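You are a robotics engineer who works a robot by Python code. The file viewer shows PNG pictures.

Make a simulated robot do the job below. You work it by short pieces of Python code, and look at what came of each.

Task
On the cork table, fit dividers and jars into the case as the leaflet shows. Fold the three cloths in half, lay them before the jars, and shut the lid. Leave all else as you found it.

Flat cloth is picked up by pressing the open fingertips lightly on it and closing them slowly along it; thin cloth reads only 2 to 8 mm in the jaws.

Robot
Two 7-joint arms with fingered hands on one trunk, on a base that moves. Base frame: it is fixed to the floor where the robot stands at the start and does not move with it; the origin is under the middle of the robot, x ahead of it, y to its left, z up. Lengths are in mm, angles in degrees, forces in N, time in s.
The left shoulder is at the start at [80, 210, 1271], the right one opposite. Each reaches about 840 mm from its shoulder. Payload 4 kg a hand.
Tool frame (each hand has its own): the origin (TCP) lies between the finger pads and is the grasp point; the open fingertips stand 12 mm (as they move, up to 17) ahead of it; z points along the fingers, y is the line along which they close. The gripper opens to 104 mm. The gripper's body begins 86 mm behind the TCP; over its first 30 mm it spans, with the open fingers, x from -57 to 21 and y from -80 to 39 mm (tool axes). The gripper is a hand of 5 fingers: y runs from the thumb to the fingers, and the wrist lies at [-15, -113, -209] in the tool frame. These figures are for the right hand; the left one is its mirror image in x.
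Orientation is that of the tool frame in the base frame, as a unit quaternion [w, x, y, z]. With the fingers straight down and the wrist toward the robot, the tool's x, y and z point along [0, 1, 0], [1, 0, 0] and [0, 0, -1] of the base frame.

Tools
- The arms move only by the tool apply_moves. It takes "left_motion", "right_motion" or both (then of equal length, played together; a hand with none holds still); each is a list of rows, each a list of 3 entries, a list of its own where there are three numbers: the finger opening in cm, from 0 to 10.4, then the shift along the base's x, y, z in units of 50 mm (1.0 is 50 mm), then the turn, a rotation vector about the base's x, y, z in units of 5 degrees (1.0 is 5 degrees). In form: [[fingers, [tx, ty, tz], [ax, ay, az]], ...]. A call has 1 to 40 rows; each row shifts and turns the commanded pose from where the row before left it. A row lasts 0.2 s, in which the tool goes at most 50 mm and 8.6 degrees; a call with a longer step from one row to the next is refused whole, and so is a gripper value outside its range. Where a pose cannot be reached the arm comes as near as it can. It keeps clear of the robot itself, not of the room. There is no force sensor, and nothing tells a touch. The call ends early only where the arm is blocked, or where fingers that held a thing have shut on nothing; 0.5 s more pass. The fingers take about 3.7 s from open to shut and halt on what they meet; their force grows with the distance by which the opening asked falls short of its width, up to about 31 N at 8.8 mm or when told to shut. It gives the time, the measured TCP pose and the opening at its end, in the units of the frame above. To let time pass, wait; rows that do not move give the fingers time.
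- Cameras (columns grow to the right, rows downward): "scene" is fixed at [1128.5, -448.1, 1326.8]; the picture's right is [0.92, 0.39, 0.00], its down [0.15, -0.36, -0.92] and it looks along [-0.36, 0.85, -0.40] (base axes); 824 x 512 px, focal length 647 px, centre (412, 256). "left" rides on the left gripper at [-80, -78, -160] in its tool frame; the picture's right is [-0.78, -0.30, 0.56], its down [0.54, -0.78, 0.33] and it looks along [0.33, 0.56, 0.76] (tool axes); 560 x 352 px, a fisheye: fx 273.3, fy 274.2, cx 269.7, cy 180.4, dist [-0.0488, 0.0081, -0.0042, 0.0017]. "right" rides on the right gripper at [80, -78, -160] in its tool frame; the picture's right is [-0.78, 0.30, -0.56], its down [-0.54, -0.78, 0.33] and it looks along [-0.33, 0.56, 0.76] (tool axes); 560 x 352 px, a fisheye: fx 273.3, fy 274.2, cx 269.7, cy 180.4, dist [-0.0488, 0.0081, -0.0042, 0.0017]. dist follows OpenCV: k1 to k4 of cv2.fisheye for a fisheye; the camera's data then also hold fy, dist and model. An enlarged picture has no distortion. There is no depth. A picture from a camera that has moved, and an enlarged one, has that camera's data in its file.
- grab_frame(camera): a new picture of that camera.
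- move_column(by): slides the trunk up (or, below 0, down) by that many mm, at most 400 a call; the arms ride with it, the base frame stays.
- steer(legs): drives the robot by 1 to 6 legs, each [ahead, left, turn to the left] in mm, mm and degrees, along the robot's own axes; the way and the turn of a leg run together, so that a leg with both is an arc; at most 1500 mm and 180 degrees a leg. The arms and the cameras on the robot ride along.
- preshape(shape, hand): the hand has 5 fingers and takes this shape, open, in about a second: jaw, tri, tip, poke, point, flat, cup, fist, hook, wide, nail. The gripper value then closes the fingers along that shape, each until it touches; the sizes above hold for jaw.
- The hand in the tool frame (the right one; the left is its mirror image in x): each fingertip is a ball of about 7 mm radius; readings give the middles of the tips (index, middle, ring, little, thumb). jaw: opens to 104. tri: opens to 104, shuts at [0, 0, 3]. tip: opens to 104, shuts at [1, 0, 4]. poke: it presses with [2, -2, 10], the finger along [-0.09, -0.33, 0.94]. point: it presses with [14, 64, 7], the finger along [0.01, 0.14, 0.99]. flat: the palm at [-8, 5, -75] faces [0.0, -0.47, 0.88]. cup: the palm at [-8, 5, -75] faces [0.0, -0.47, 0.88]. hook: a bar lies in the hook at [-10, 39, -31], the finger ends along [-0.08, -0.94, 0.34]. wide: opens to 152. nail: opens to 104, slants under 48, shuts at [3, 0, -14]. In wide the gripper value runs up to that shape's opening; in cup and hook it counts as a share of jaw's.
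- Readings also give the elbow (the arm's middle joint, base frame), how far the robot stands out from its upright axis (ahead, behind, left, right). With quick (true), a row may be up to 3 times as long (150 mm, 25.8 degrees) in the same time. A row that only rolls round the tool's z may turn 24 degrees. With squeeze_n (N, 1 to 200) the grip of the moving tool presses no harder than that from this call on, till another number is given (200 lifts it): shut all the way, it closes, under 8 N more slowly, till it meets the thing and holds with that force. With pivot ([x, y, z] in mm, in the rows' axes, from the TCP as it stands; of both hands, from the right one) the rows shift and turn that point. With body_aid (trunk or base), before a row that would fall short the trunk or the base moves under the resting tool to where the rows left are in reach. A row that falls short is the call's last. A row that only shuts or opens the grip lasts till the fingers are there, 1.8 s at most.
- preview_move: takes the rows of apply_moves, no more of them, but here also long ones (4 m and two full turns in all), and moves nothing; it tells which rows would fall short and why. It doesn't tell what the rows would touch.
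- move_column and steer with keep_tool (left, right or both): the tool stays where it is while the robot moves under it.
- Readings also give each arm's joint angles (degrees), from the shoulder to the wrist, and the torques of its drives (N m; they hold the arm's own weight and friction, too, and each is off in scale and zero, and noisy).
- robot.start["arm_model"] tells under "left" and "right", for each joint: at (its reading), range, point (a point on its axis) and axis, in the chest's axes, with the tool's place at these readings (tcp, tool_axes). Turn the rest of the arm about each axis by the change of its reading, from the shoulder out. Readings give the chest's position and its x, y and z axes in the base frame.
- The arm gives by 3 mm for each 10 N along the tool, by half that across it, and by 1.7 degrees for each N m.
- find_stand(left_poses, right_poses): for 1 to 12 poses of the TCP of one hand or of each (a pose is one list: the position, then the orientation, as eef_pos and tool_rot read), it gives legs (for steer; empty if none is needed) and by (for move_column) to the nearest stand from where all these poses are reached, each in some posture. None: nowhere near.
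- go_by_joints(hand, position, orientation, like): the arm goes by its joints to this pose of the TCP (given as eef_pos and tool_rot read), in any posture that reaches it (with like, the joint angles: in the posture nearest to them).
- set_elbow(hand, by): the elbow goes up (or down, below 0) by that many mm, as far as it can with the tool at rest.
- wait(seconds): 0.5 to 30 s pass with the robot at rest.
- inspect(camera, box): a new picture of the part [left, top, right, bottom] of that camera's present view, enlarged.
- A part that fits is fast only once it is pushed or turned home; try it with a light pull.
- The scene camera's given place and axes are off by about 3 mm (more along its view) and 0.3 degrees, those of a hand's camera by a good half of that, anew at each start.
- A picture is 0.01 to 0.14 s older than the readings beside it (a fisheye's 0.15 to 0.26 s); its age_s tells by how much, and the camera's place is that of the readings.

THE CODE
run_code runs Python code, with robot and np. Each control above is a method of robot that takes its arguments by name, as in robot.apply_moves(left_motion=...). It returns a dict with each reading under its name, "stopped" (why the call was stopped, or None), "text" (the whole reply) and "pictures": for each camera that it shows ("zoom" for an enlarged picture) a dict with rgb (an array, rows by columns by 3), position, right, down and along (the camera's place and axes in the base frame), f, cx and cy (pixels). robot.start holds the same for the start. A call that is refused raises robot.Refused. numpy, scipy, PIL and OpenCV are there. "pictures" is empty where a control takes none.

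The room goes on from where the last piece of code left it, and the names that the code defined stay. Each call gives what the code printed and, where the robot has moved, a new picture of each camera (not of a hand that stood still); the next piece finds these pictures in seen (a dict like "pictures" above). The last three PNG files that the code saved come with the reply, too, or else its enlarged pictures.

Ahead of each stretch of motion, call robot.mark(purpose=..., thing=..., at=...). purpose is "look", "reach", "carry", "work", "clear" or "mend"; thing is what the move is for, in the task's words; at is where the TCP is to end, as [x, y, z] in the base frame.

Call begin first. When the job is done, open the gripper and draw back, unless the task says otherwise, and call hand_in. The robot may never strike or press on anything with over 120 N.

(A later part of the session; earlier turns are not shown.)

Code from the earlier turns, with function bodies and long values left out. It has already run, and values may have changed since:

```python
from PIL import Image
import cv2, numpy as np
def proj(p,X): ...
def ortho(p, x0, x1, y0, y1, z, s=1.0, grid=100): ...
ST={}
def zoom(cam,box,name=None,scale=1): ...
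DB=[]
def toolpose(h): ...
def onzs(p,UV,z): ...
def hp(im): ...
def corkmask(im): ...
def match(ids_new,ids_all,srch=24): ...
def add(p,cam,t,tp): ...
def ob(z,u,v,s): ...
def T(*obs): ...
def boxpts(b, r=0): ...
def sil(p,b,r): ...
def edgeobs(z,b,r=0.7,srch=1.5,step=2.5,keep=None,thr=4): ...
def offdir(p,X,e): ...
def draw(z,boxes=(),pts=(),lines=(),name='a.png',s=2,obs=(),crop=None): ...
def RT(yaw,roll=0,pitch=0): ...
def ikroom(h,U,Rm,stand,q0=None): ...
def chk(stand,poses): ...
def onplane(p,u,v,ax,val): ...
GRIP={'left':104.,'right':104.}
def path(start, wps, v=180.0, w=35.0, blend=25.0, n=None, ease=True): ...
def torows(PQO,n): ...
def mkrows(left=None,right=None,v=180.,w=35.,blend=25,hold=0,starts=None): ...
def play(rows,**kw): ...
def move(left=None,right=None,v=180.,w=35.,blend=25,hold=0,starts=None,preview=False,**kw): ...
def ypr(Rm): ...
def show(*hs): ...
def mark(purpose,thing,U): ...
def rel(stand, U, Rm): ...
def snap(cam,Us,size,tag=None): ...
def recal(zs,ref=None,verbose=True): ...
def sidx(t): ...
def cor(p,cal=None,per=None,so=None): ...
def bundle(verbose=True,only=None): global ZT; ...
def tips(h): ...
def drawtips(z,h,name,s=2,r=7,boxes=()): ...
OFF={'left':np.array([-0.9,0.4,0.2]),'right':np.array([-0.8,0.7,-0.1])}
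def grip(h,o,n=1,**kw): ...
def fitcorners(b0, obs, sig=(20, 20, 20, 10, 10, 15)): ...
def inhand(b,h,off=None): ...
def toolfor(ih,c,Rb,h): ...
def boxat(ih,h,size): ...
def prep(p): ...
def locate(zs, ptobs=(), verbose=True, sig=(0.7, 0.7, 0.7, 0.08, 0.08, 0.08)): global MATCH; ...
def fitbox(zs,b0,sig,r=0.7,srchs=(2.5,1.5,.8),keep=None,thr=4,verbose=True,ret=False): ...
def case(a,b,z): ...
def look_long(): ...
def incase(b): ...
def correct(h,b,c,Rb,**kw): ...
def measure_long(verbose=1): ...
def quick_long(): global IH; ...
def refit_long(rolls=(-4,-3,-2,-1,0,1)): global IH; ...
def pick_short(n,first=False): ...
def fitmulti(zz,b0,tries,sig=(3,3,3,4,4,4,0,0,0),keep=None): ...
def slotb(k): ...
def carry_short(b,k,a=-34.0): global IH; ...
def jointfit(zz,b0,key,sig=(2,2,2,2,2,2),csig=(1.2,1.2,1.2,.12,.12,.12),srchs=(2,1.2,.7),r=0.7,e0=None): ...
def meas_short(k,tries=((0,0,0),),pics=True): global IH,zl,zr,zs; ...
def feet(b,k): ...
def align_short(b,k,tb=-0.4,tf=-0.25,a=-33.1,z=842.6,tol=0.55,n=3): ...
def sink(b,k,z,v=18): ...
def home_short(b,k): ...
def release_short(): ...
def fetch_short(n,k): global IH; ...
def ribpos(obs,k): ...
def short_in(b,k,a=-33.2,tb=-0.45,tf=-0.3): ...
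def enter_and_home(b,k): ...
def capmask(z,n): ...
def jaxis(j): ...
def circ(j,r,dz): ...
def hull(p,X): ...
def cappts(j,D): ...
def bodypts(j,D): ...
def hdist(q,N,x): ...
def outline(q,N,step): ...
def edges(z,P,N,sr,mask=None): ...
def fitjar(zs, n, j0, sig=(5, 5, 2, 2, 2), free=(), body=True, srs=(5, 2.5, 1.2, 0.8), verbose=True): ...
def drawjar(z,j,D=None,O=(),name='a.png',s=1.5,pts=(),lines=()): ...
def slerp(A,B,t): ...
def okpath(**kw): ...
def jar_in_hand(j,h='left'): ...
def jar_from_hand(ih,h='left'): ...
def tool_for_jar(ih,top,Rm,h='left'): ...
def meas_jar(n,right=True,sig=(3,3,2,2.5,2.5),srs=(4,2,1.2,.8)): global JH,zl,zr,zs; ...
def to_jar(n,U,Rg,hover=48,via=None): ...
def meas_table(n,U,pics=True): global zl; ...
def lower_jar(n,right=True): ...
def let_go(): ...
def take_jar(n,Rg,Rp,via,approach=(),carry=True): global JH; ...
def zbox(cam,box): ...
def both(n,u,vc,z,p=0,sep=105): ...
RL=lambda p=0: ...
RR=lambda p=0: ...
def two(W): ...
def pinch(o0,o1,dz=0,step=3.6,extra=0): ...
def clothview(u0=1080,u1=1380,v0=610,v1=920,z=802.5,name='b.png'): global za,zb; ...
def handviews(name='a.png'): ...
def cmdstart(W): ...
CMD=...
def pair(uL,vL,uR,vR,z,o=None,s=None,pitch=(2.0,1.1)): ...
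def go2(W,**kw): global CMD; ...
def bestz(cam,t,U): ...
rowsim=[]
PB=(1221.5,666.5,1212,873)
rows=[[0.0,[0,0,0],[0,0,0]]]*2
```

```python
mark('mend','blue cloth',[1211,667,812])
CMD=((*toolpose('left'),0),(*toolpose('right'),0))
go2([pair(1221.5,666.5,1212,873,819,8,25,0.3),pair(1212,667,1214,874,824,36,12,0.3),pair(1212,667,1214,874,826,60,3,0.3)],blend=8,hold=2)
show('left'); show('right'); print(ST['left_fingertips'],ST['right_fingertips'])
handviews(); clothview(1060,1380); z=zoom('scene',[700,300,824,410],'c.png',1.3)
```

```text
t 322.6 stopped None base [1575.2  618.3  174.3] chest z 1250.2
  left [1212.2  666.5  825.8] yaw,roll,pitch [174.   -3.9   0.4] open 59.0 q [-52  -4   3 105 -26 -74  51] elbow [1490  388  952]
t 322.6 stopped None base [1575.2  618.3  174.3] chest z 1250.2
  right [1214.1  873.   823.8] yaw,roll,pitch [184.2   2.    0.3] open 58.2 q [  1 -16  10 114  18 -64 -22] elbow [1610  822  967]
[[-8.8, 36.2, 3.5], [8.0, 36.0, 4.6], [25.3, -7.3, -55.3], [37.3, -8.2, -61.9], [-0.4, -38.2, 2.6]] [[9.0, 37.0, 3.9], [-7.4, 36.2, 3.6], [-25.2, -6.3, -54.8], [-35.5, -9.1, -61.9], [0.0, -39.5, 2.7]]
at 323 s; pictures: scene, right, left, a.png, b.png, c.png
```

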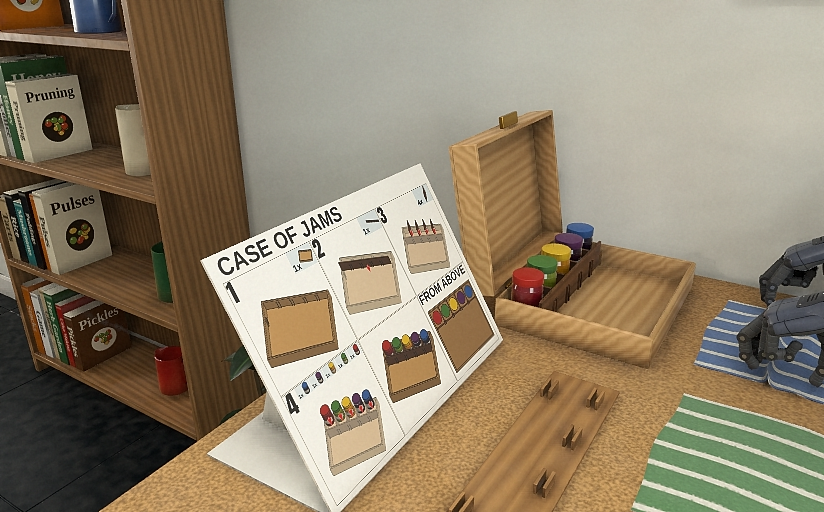

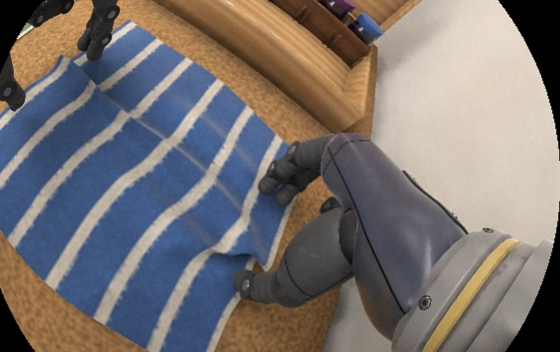

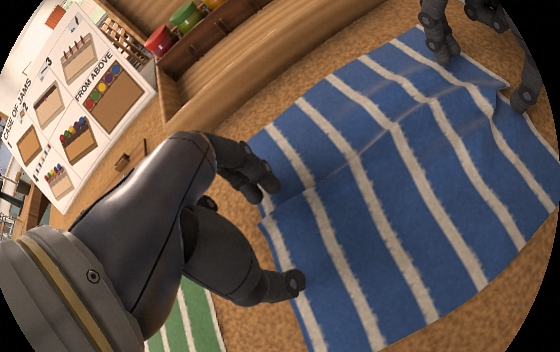

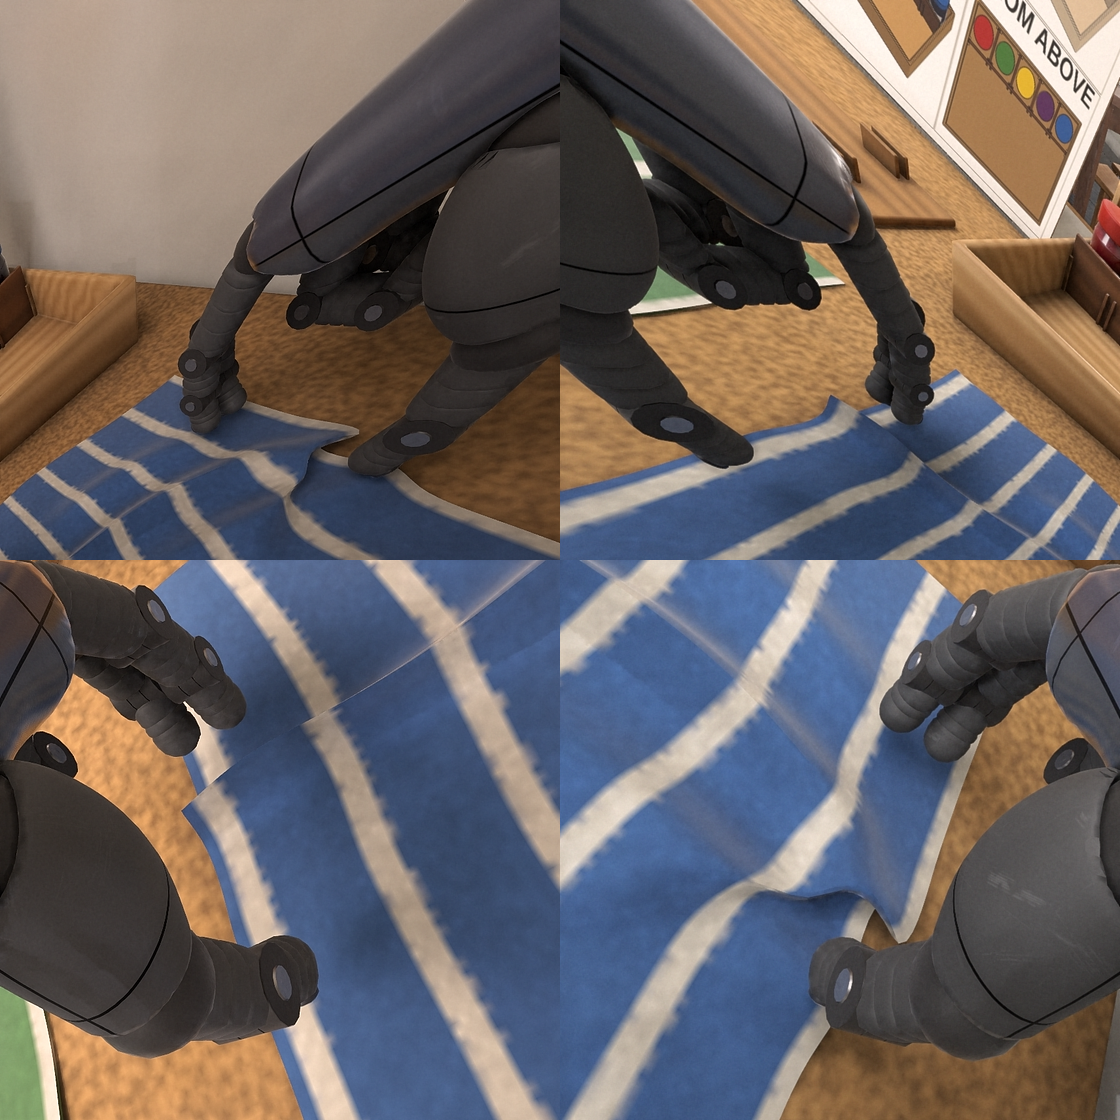

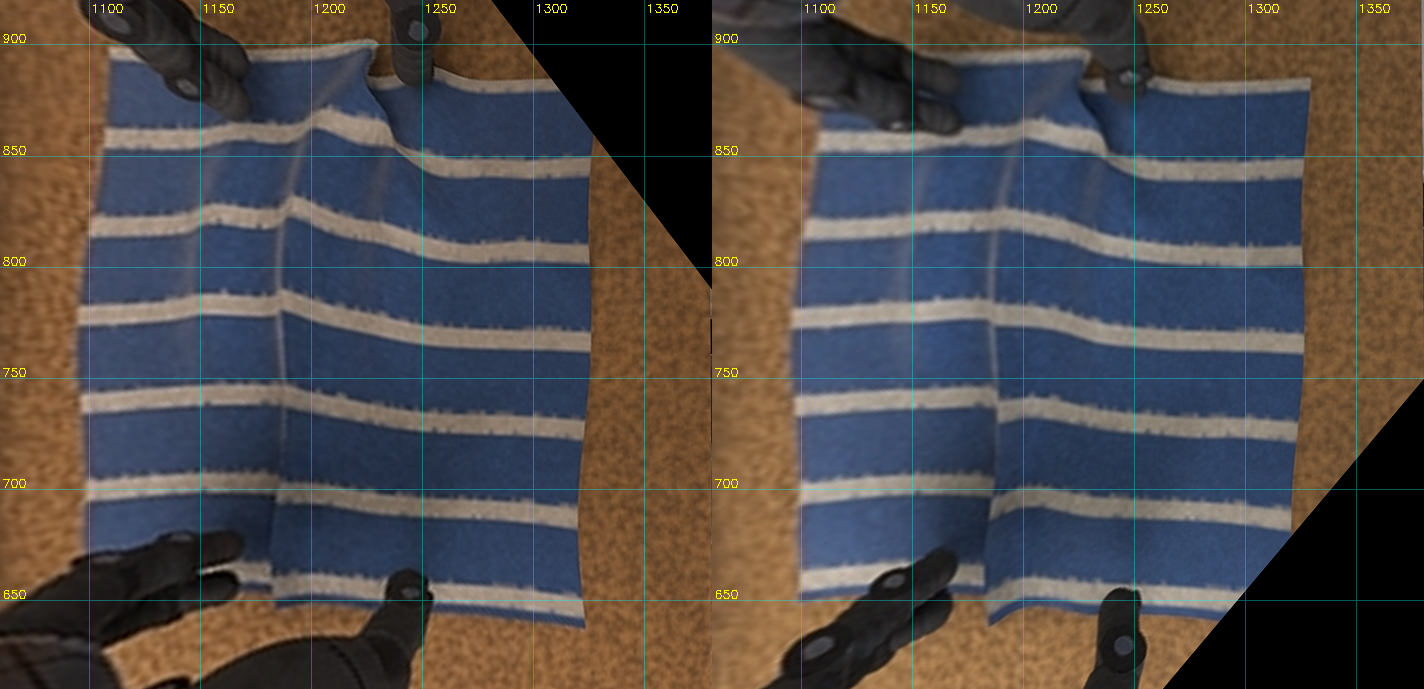

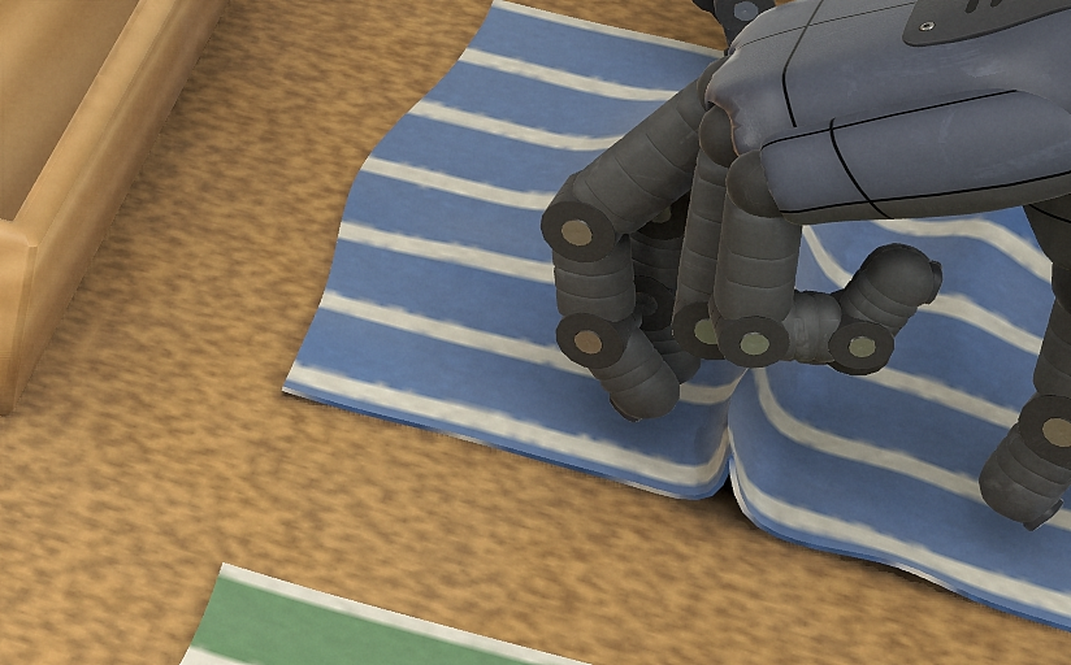

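```python
mark('mend','blue cloth',[1226,665,812])
pt=9.; dzt=38.5*np.sin(np.radians(pt))
zt=812.9+dzt-0.5
W=[pair(1226,665,1230,872,zt+7,60,60,pt),pair(1226,665,1230,872,zt-1.8,60,20,pt),pair(1259,664,1268,874,zt-1.8,60,35,pt),pair(1259,664,1268,874,zt+10,60,40,pt),pair(1226,665,1236,874,828,60,90,0.3)]
go2(W,blend=12,hold=2,w=30)
show('left'); show('right'); print(ST['left_fingertips'],ST['right_fingertips'])
clothview(1070,1390); z=zoom('scene',[700,300,824,410],'c.png',1.3)
```

```text
t 326.1 stopped None base [1575.2  618.3  174.3] chest z 1250.2
  left [1225.9  665.1  828. ] yaw,roll,pitch [174.   -4.    0.4] open 59.6 q [-52  -5   0 107 -27 -76  53] elbow [1495  379  953]
t 326.1 stopped None base [1575.2  618.3  174.3] chest z 1250.2
  right [1235.8  872.9  825.9] yaw,roll,pitch [184.2   2.3  -0.1] open 60.1 q [  1 -20  11 117  20 -64 -23] elbow [1630  820  975]
[[-9.1, 36.8, 3.6], [8.0, 36.0, 4.6], [25.2, -7.7, -56.0], [36.3, -8.2, -61.7], [-0.4, -38.2, 2.6]] [[9.0, 37.0, 3.9], [-7.4, 36.2, 3.6], [-25.2, -6.3, -54.8], [-35.5, -9.1, -61.9], [0.0, -39.5, 2.7]]
at 326 s; pictures: scene, right, left, b.png, c.png
```

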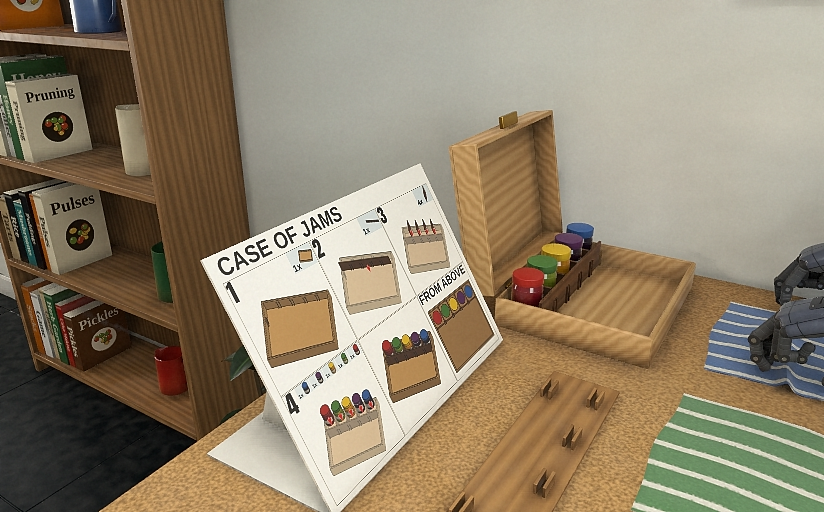

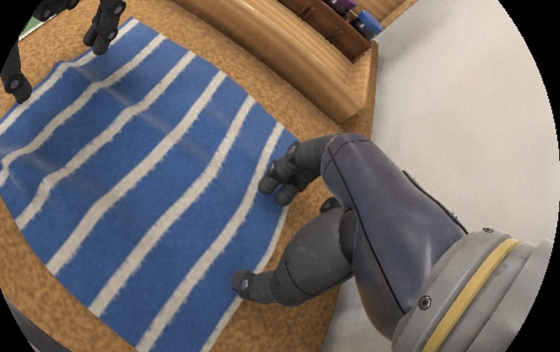

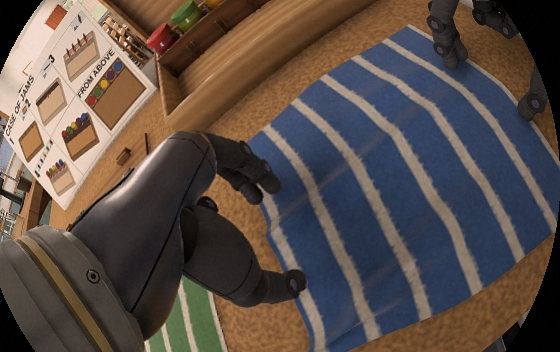

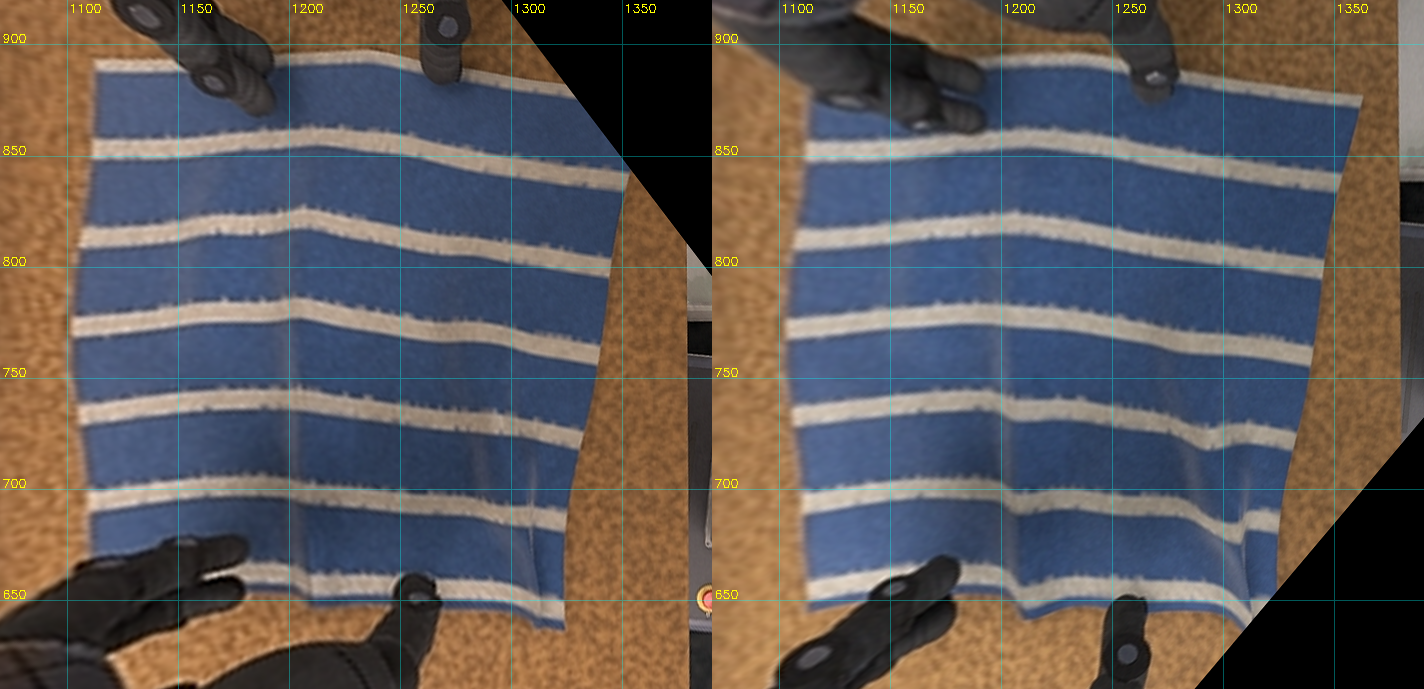

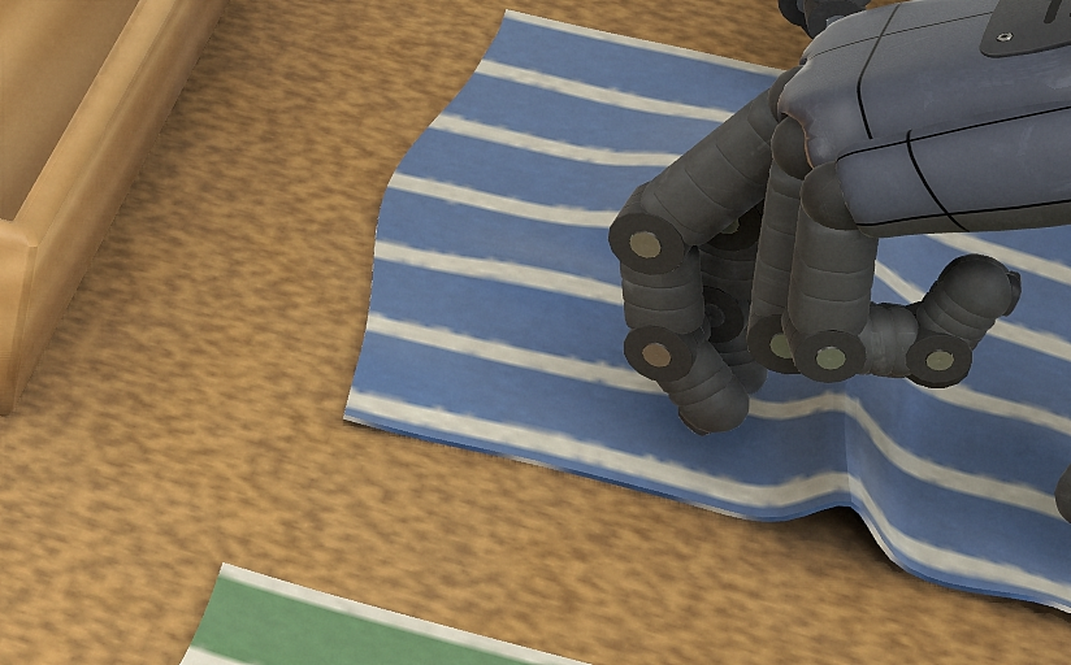

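```python
CMD=((*toolpose('left'),0),(*toolpose('right'),0))
PB=(1230,668,1236,874)
mark('reach','blue cloth',[1230,668,812])
go2([pair(*PB,824,54,12,0.2),pair(*PB,818,54,15,0.2),pair(*PB,809.6,54,18,0.2)],blend=8,hold=2)
show('left'); show('right'); print(ST['left_joint torques'],ST['right_joint torques']); print(ST['left_fingertips'],ST['right_fingertips'])
clothview(1070,1390,name='a.png')
def pinch(os_,**kw):
    rows=[[float(o)/10,[0,0,0],[0,0,0]] for o in os_]
    r=play(dict(left_motion=rows,right_motion=rows),**kw); GRIP.update(left=os_[-1],right=os_[-1]); return r
mark('work','blue cloth',toolpose('left')[0])
pinch([50,46,42],squeeze_n=12)
show('left'); show('right'); print(ST['left_joint torques'],ST['right_joint torques']); print(ST['left_fingertips'],ST['right_fingertips'])
clothview(1070,1390); handviews('c.png')
```

```text
t 328.5 stopped None base [1575.2  618.2  174.3] chest z 1250.3
  left [1230.1  667.1  813. ] yaw,roll,pitch [174.1  -3.7   0.4] open 54.2 q [-52  -6   0 105 -28 -74  56] elbow [1495  377  954]
t 328.5 stopped None base [1575.2  618.2  174.3] chest z 1250.3
  right [1237.1  873.1  813.3] yaw,roll,pitch [184.    1.9   0.5] open 54.0 q [  1 -21  11 115  20 -60 -24] elbow [1636  819  978]
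[0.07, 1.56, -0.29, 4.45, 0.05, -0.12, 0.03] [0.45, -1.11, 1.01, 3.23, -0.15, 0.21, -0.23]
[[-9.0, 34.5, 4.1], [9.7, 33.8, 3.9], [25.2, -7.7, -56.0], [37.0, -7.2, -60.8], [-0.2, -35.6, 2.8]] [[9.1, 33.9, 4.6], [-8.8, 33.8, 3.7], [-25.2, -6.3, -54.8], [-35.5, -9.1, -61.9], [-0.5, -35.1, 2.8]]
t 331.0 stopped None base [1575.3  618.2  174.3] chest z 1250.3
  left [1229.5  667.7  812.5] yaw,roll,pitch [174.   -3.8   0.6] open 34.2 q [-52  -6   0 104 -28 -73  56] elbow [1495  377  954]
t 331.0 stopped None base [1575.3  618.2  174.3] chest z 1250.3
  right [1238.2  873.2  813. ] yaw,roll,pitch [183.8   2.    0.2] open 38.0 q [  1 -21  11 115  20 -60 -23] elbow [1637  820  978]
[-0.33, 1.05, -0.69, 4.99, 0.39, -0.63, 0.03] [-0.06, 0.53, 0.32, 3.27, 0.03, 0.47, -0.18]
[[-8.4, 22.9, 3.3], [9.2, 26.7, 3.0], [25.0, -7.4, -60.6], [36.0, -6.6, -67.2], [-1.4, -18.0, 2.1]] [[9.2, 25.9, 3.9], [-9.3, 25.5, 3.5], [-24.4, -6.5, -58.2], [-36.1, -7.7, -64.3], [-0.2, -25.7, 3.0]]
at 331 s; pictures: scene, right, left, a.png, b.png, c.png
```

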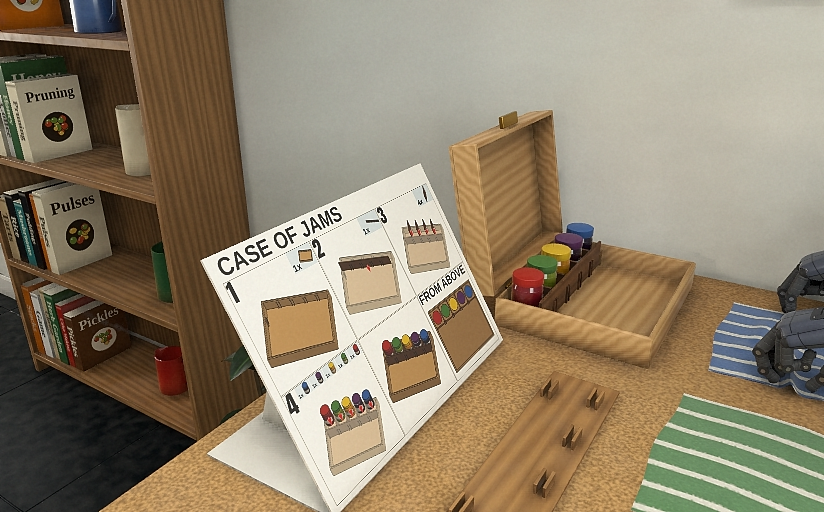

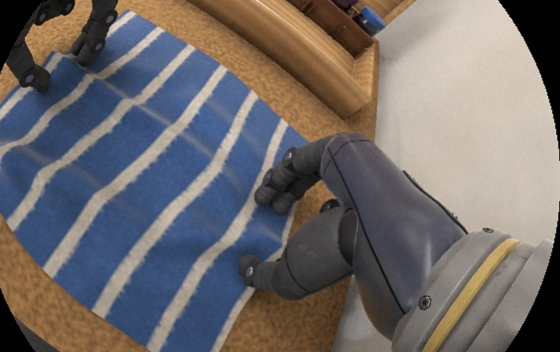

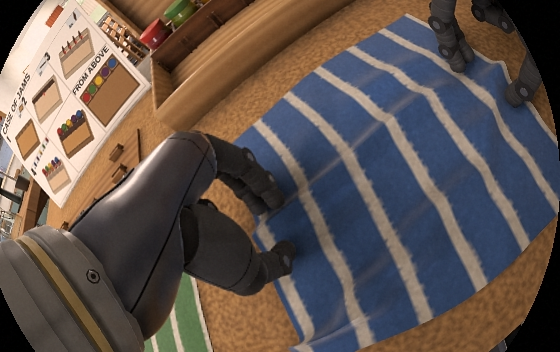

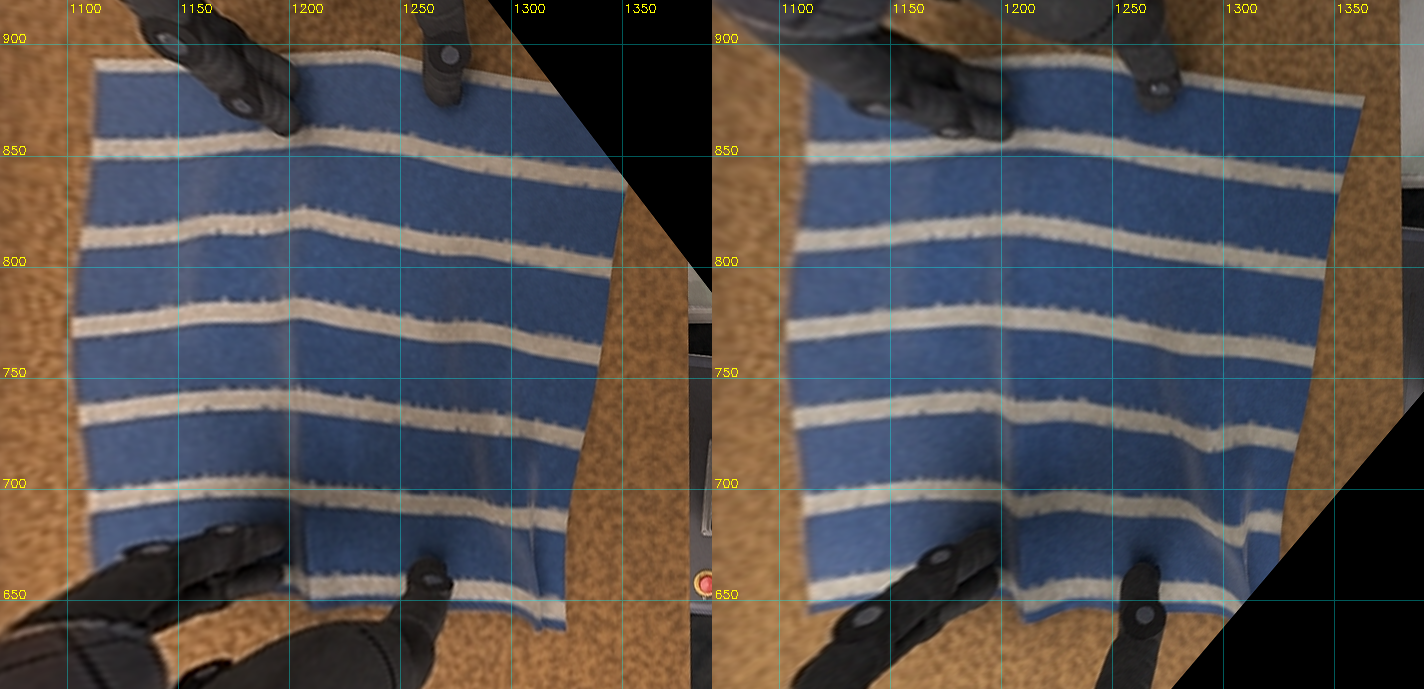

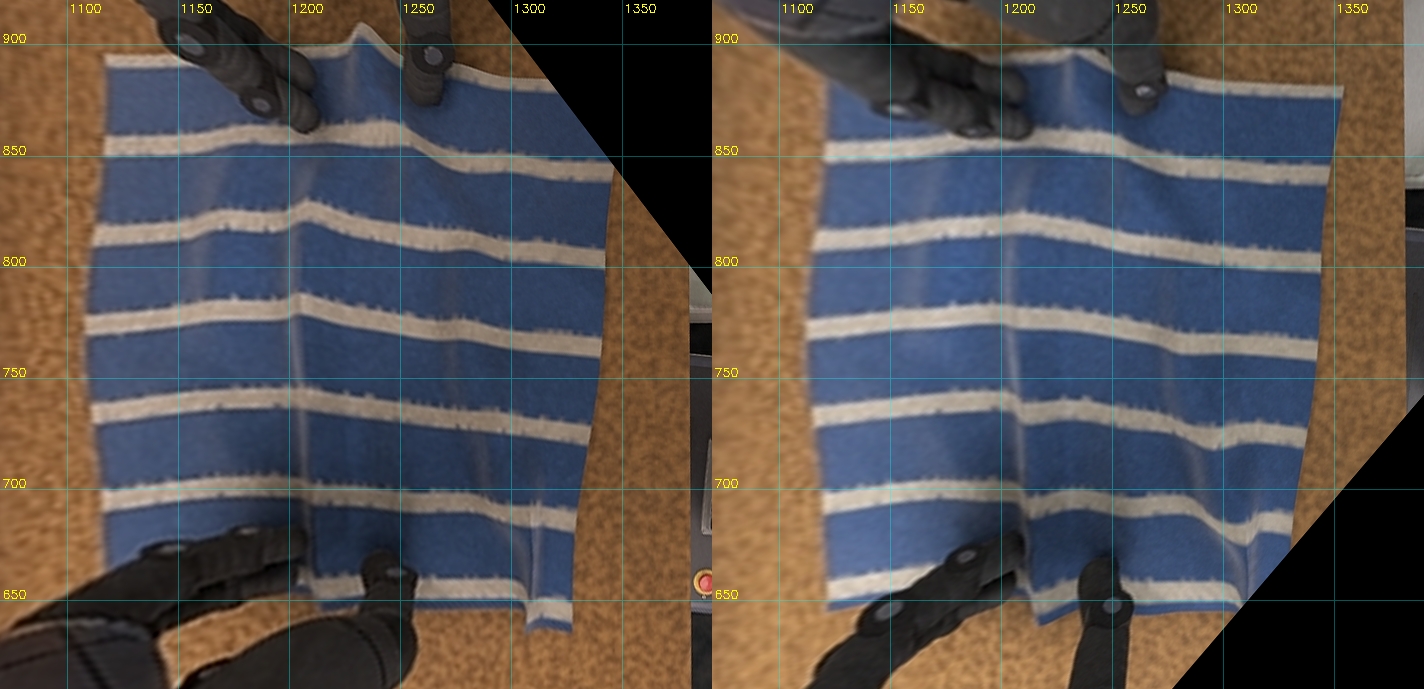

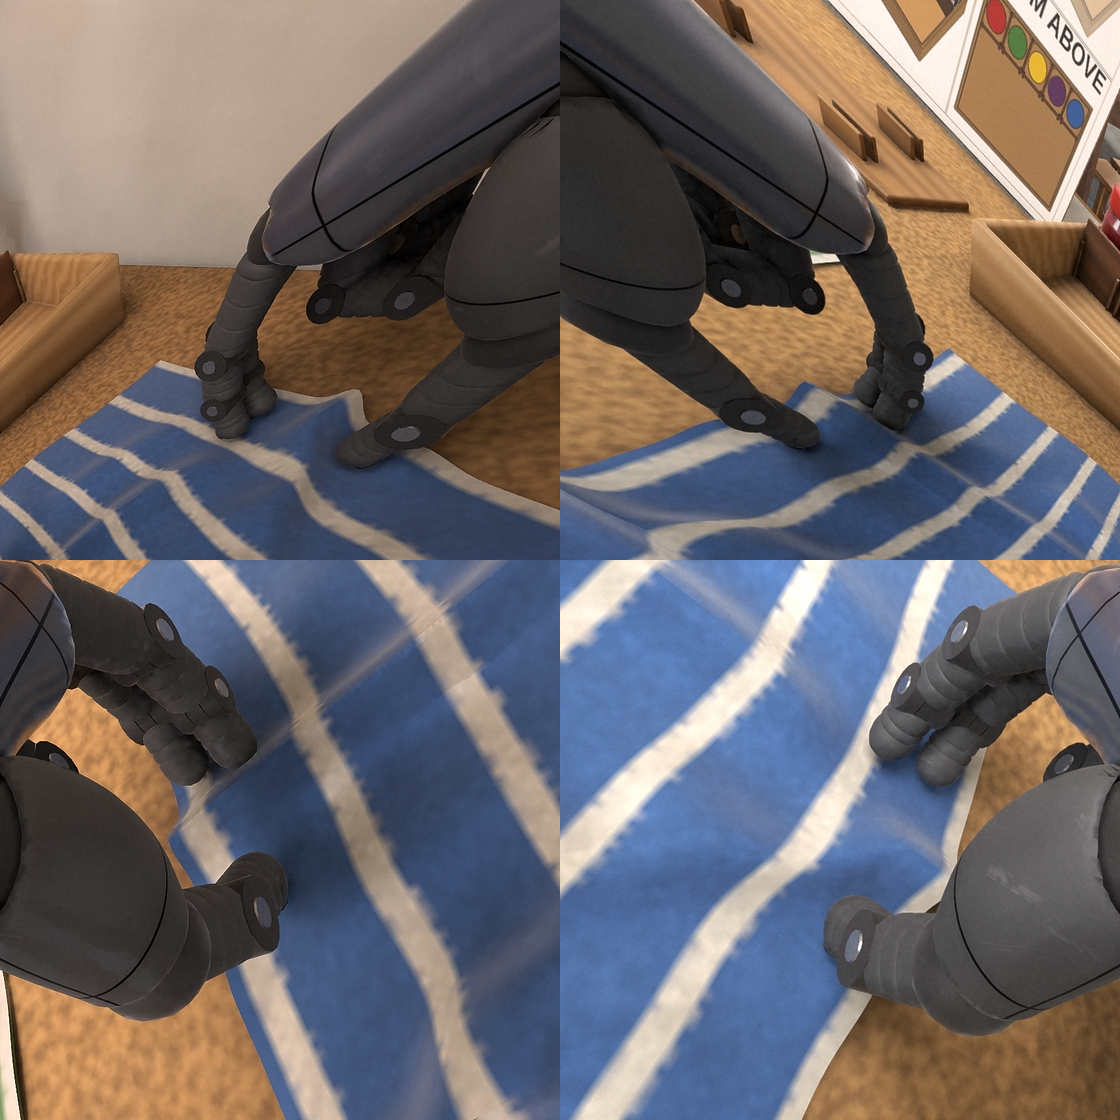

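```python
TL=tips('left')+OFF['left']; print(TL.round(1),(tips('right')+OFF['right']).round(1))
z1=zbox('scene',[772,362,824,400]); draw(z1,pts=TL,name='a.png',s=1.6)
z2=zbox('right',[8,35,108,105]); draw(z2,pts=TL,name='b.png',s=2)
z3=zbox('left',[440,30,550,120]); draw(z3,pts=tips('right')+OFF['right'],name='c.png',s=2)
```

```text
[[1206.7  679.   810.2]
 [1201.1  661.9  809.4]
 [1233.6  638.4  871.4]
 [1231.7  627.2  877.3]
 [1246.7  667.7  810.5]] [[1212.2  862.8  809.4]
 [1211.3  881.3  809.2]
 [1242.3  900.6  870.2]
 [1242.7  912.6  875.9]
 [1263.   875.7  809.8]]
at 331 s; pictures: a.png, b.png, c.png
```

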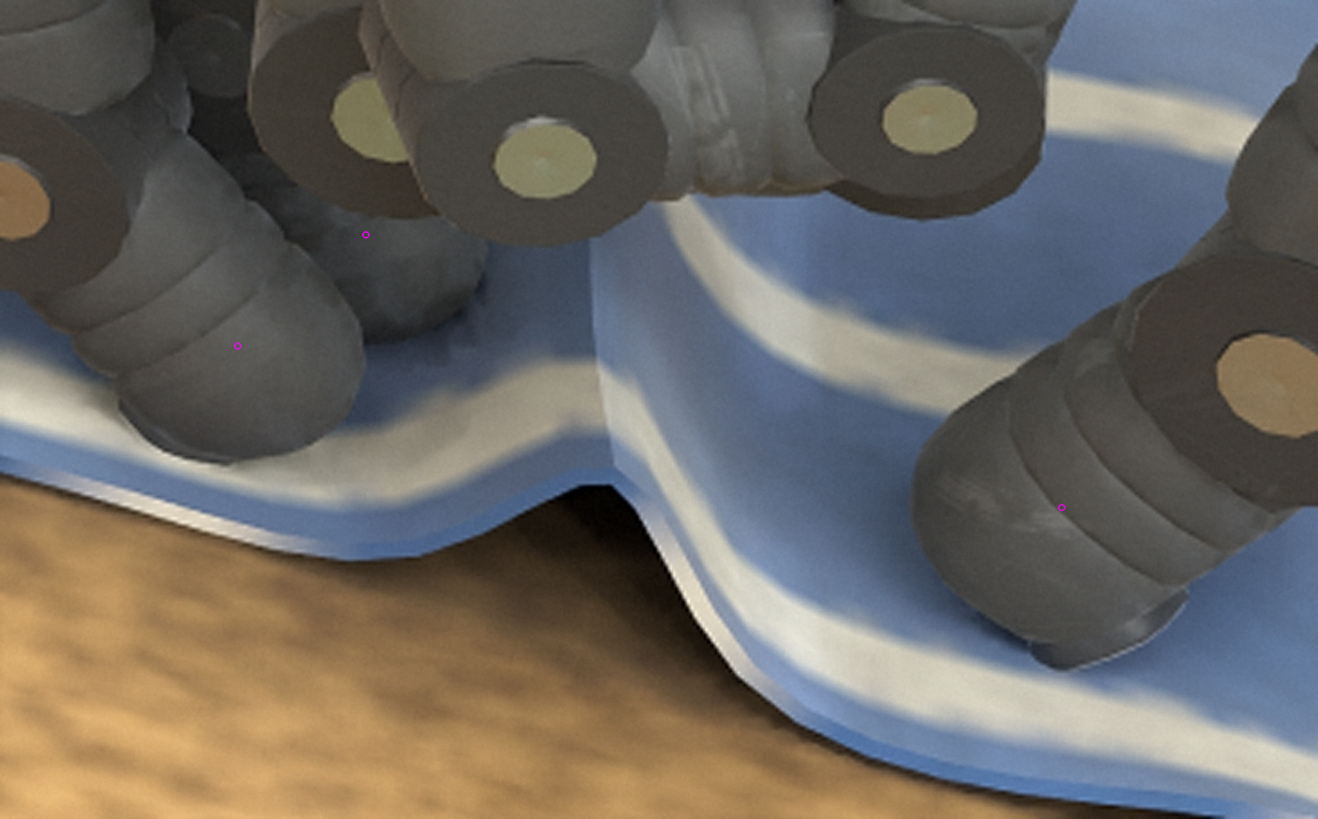

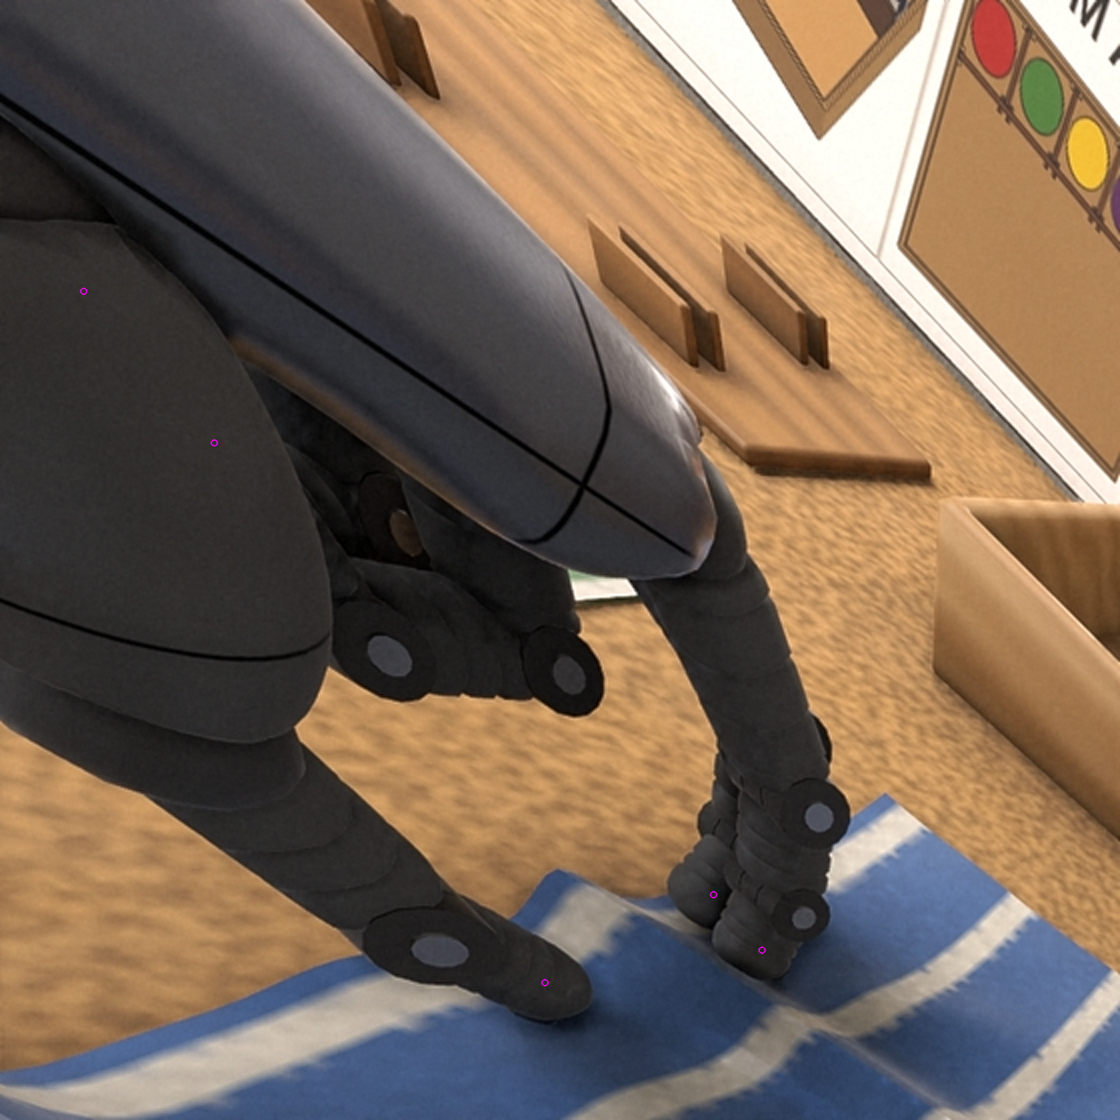

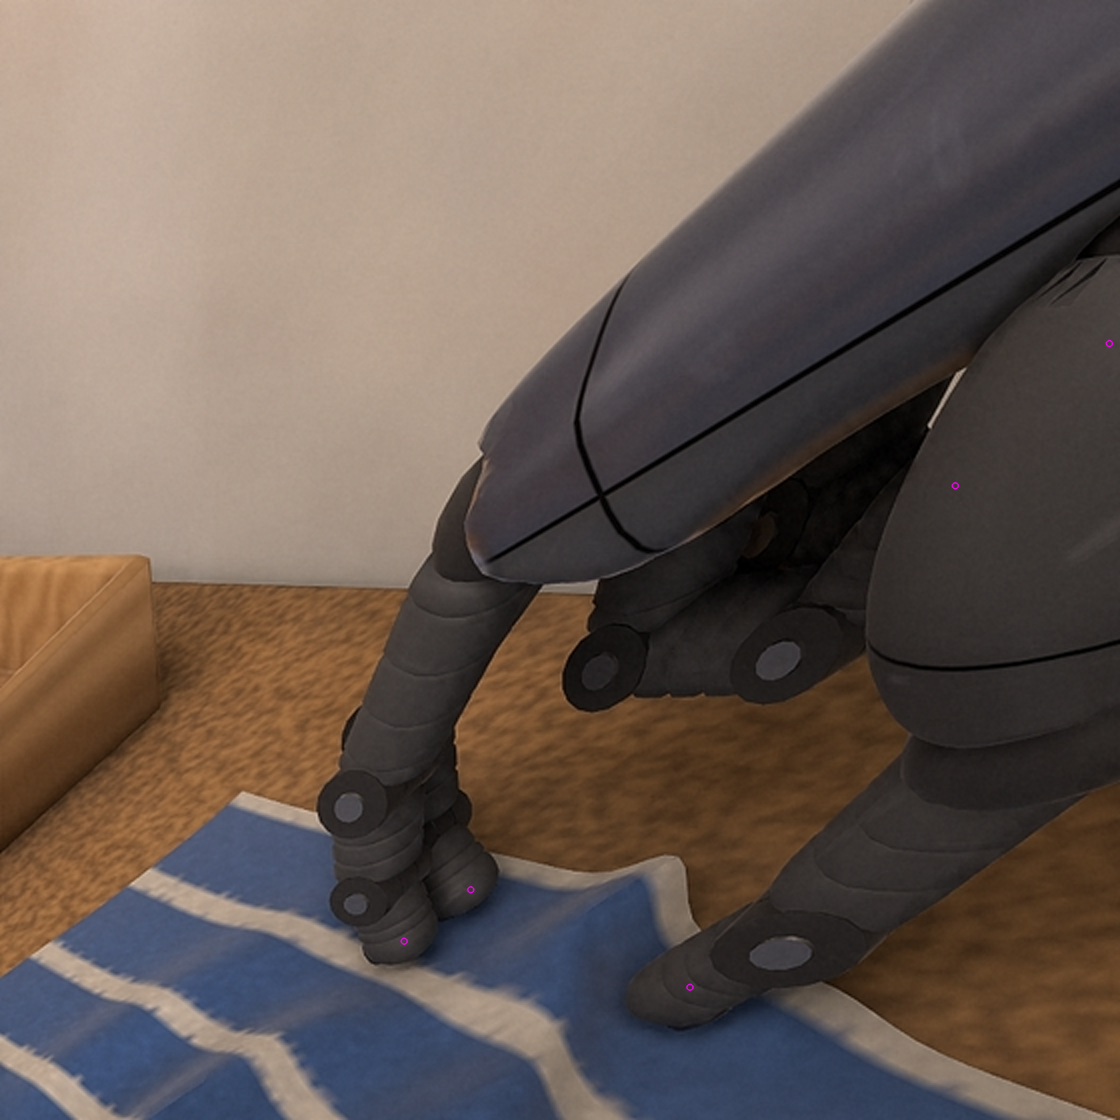

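```python
def go1(h,W,**kw):
    global CMD
    i=0 if h=='left' else 1
    r=move(**{h:[w[i] for w in W]},starts={h:CMD[i][:2]},**kw); c=list(CMD); c[i]=W[-1][i]; CMD=tuple(c); return r
PB=(1240.5,668,1236,874)
mark('mend','blue cloth',[1240.5,668,812])
go1('left',[pair(1230,668,1236,874,821,42,30,0.6),pair(*PB,824,50,14,1.25)],blend=8,hold=2)
print(ST['left_opening'],ST['left_fingertips'])
go1('left',[pair(*PB,817,50,25,1.25),pair(*PB,809.2,50,18,1.25)],blend=8,hold=2)
show('left'); print(ST['left_joint torques']); print((tips('left')+OFF['left']).round(1))
clothview(1070,1390,name='a.png')
mark('work','blue cloth',toolpose('left')[0])
r=play(dict(left_motion=[[o/10,[0,0,0],[0,0,0]] for o in (46,42,38)])); GRIP['left']=38
show('left'); show('right'); print(ST['left_joint torques'],ST['right_joint torques']); print(ST['left_fingertips'],ST['right_fingertips'])
clothview(1070,1390); z1=zbox('scene',[760,352,824,402]); draw(z1,name='c.png',s=1.4)
```

```text
48.7 [[-9.5, 31.9, 4.4], [9.3, 32.6, 3.6], [24.9, -6.7, -55.9], [35.7, -7.6, -62.4], [-1.0, -32.2, 2.0]]
t 334.6 stopped None base [1575.2  618.3  174.3] chest z 1250.3
  left [1241.4  667.2  813. ] yaw,roll,pitch [174.  -4.   1.] open 51.0 q [-53  -7  -2 106 -30 -74  58] elbow [1499  370  955]
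[0.2, 1.53, -0.06, 4.61, -0.23, 0.27, -0.01]
[[1209.9  680.3  812. ]
 [1207.1  662.   809.5]
 [1245.1  638.2  867.1]
 [1244.9  626.9  872.8]
 [1274.4  663.5  809.6]]
t 336.8 stopped None base [1575.1  618.3  174.3] chest z 1250.3
  left [1239.5  667.9  813.3] yaw,roll,pitch [174.1  -4.1   1.5] open 38.2 q [-53  -7  -2 106 -30 -73  58] elbow [1499  370  955]
t 336.8 stopped None base [1575.1  618.3  174.3] chest z 1250.3
  right [1237.3  873.   813.3] yaw,roll,pitch [183.8   1.9   0.3] open 36.5 q [  1 -21  11 116  20 -60 -23] elbow [1636  819  978]
[-0.46, 0.51, -0.89, 4.02, 0.8, -0.8, -0.15] [0.17, -0.41, 0.38, 3.03, 0.02, 0.32, -0.22]
[[-9.2, 26.2, 3.8], [8.8, 27.3, 3.6], [24.9, -6.7, -55.9], [35.7, -7.6, -62.4], [-0.2, -25.7, 3.4]] [[9.2, 25.9, 3.9], [-9.6, 25.0, 4.0], [-25.0, -6.3, -57.4], [-35.9, -8.2, -63.4], [0.0, -25.5, 2.8]]
at 337 s; pictures: scene, left, a.png, b.png, c.png
```

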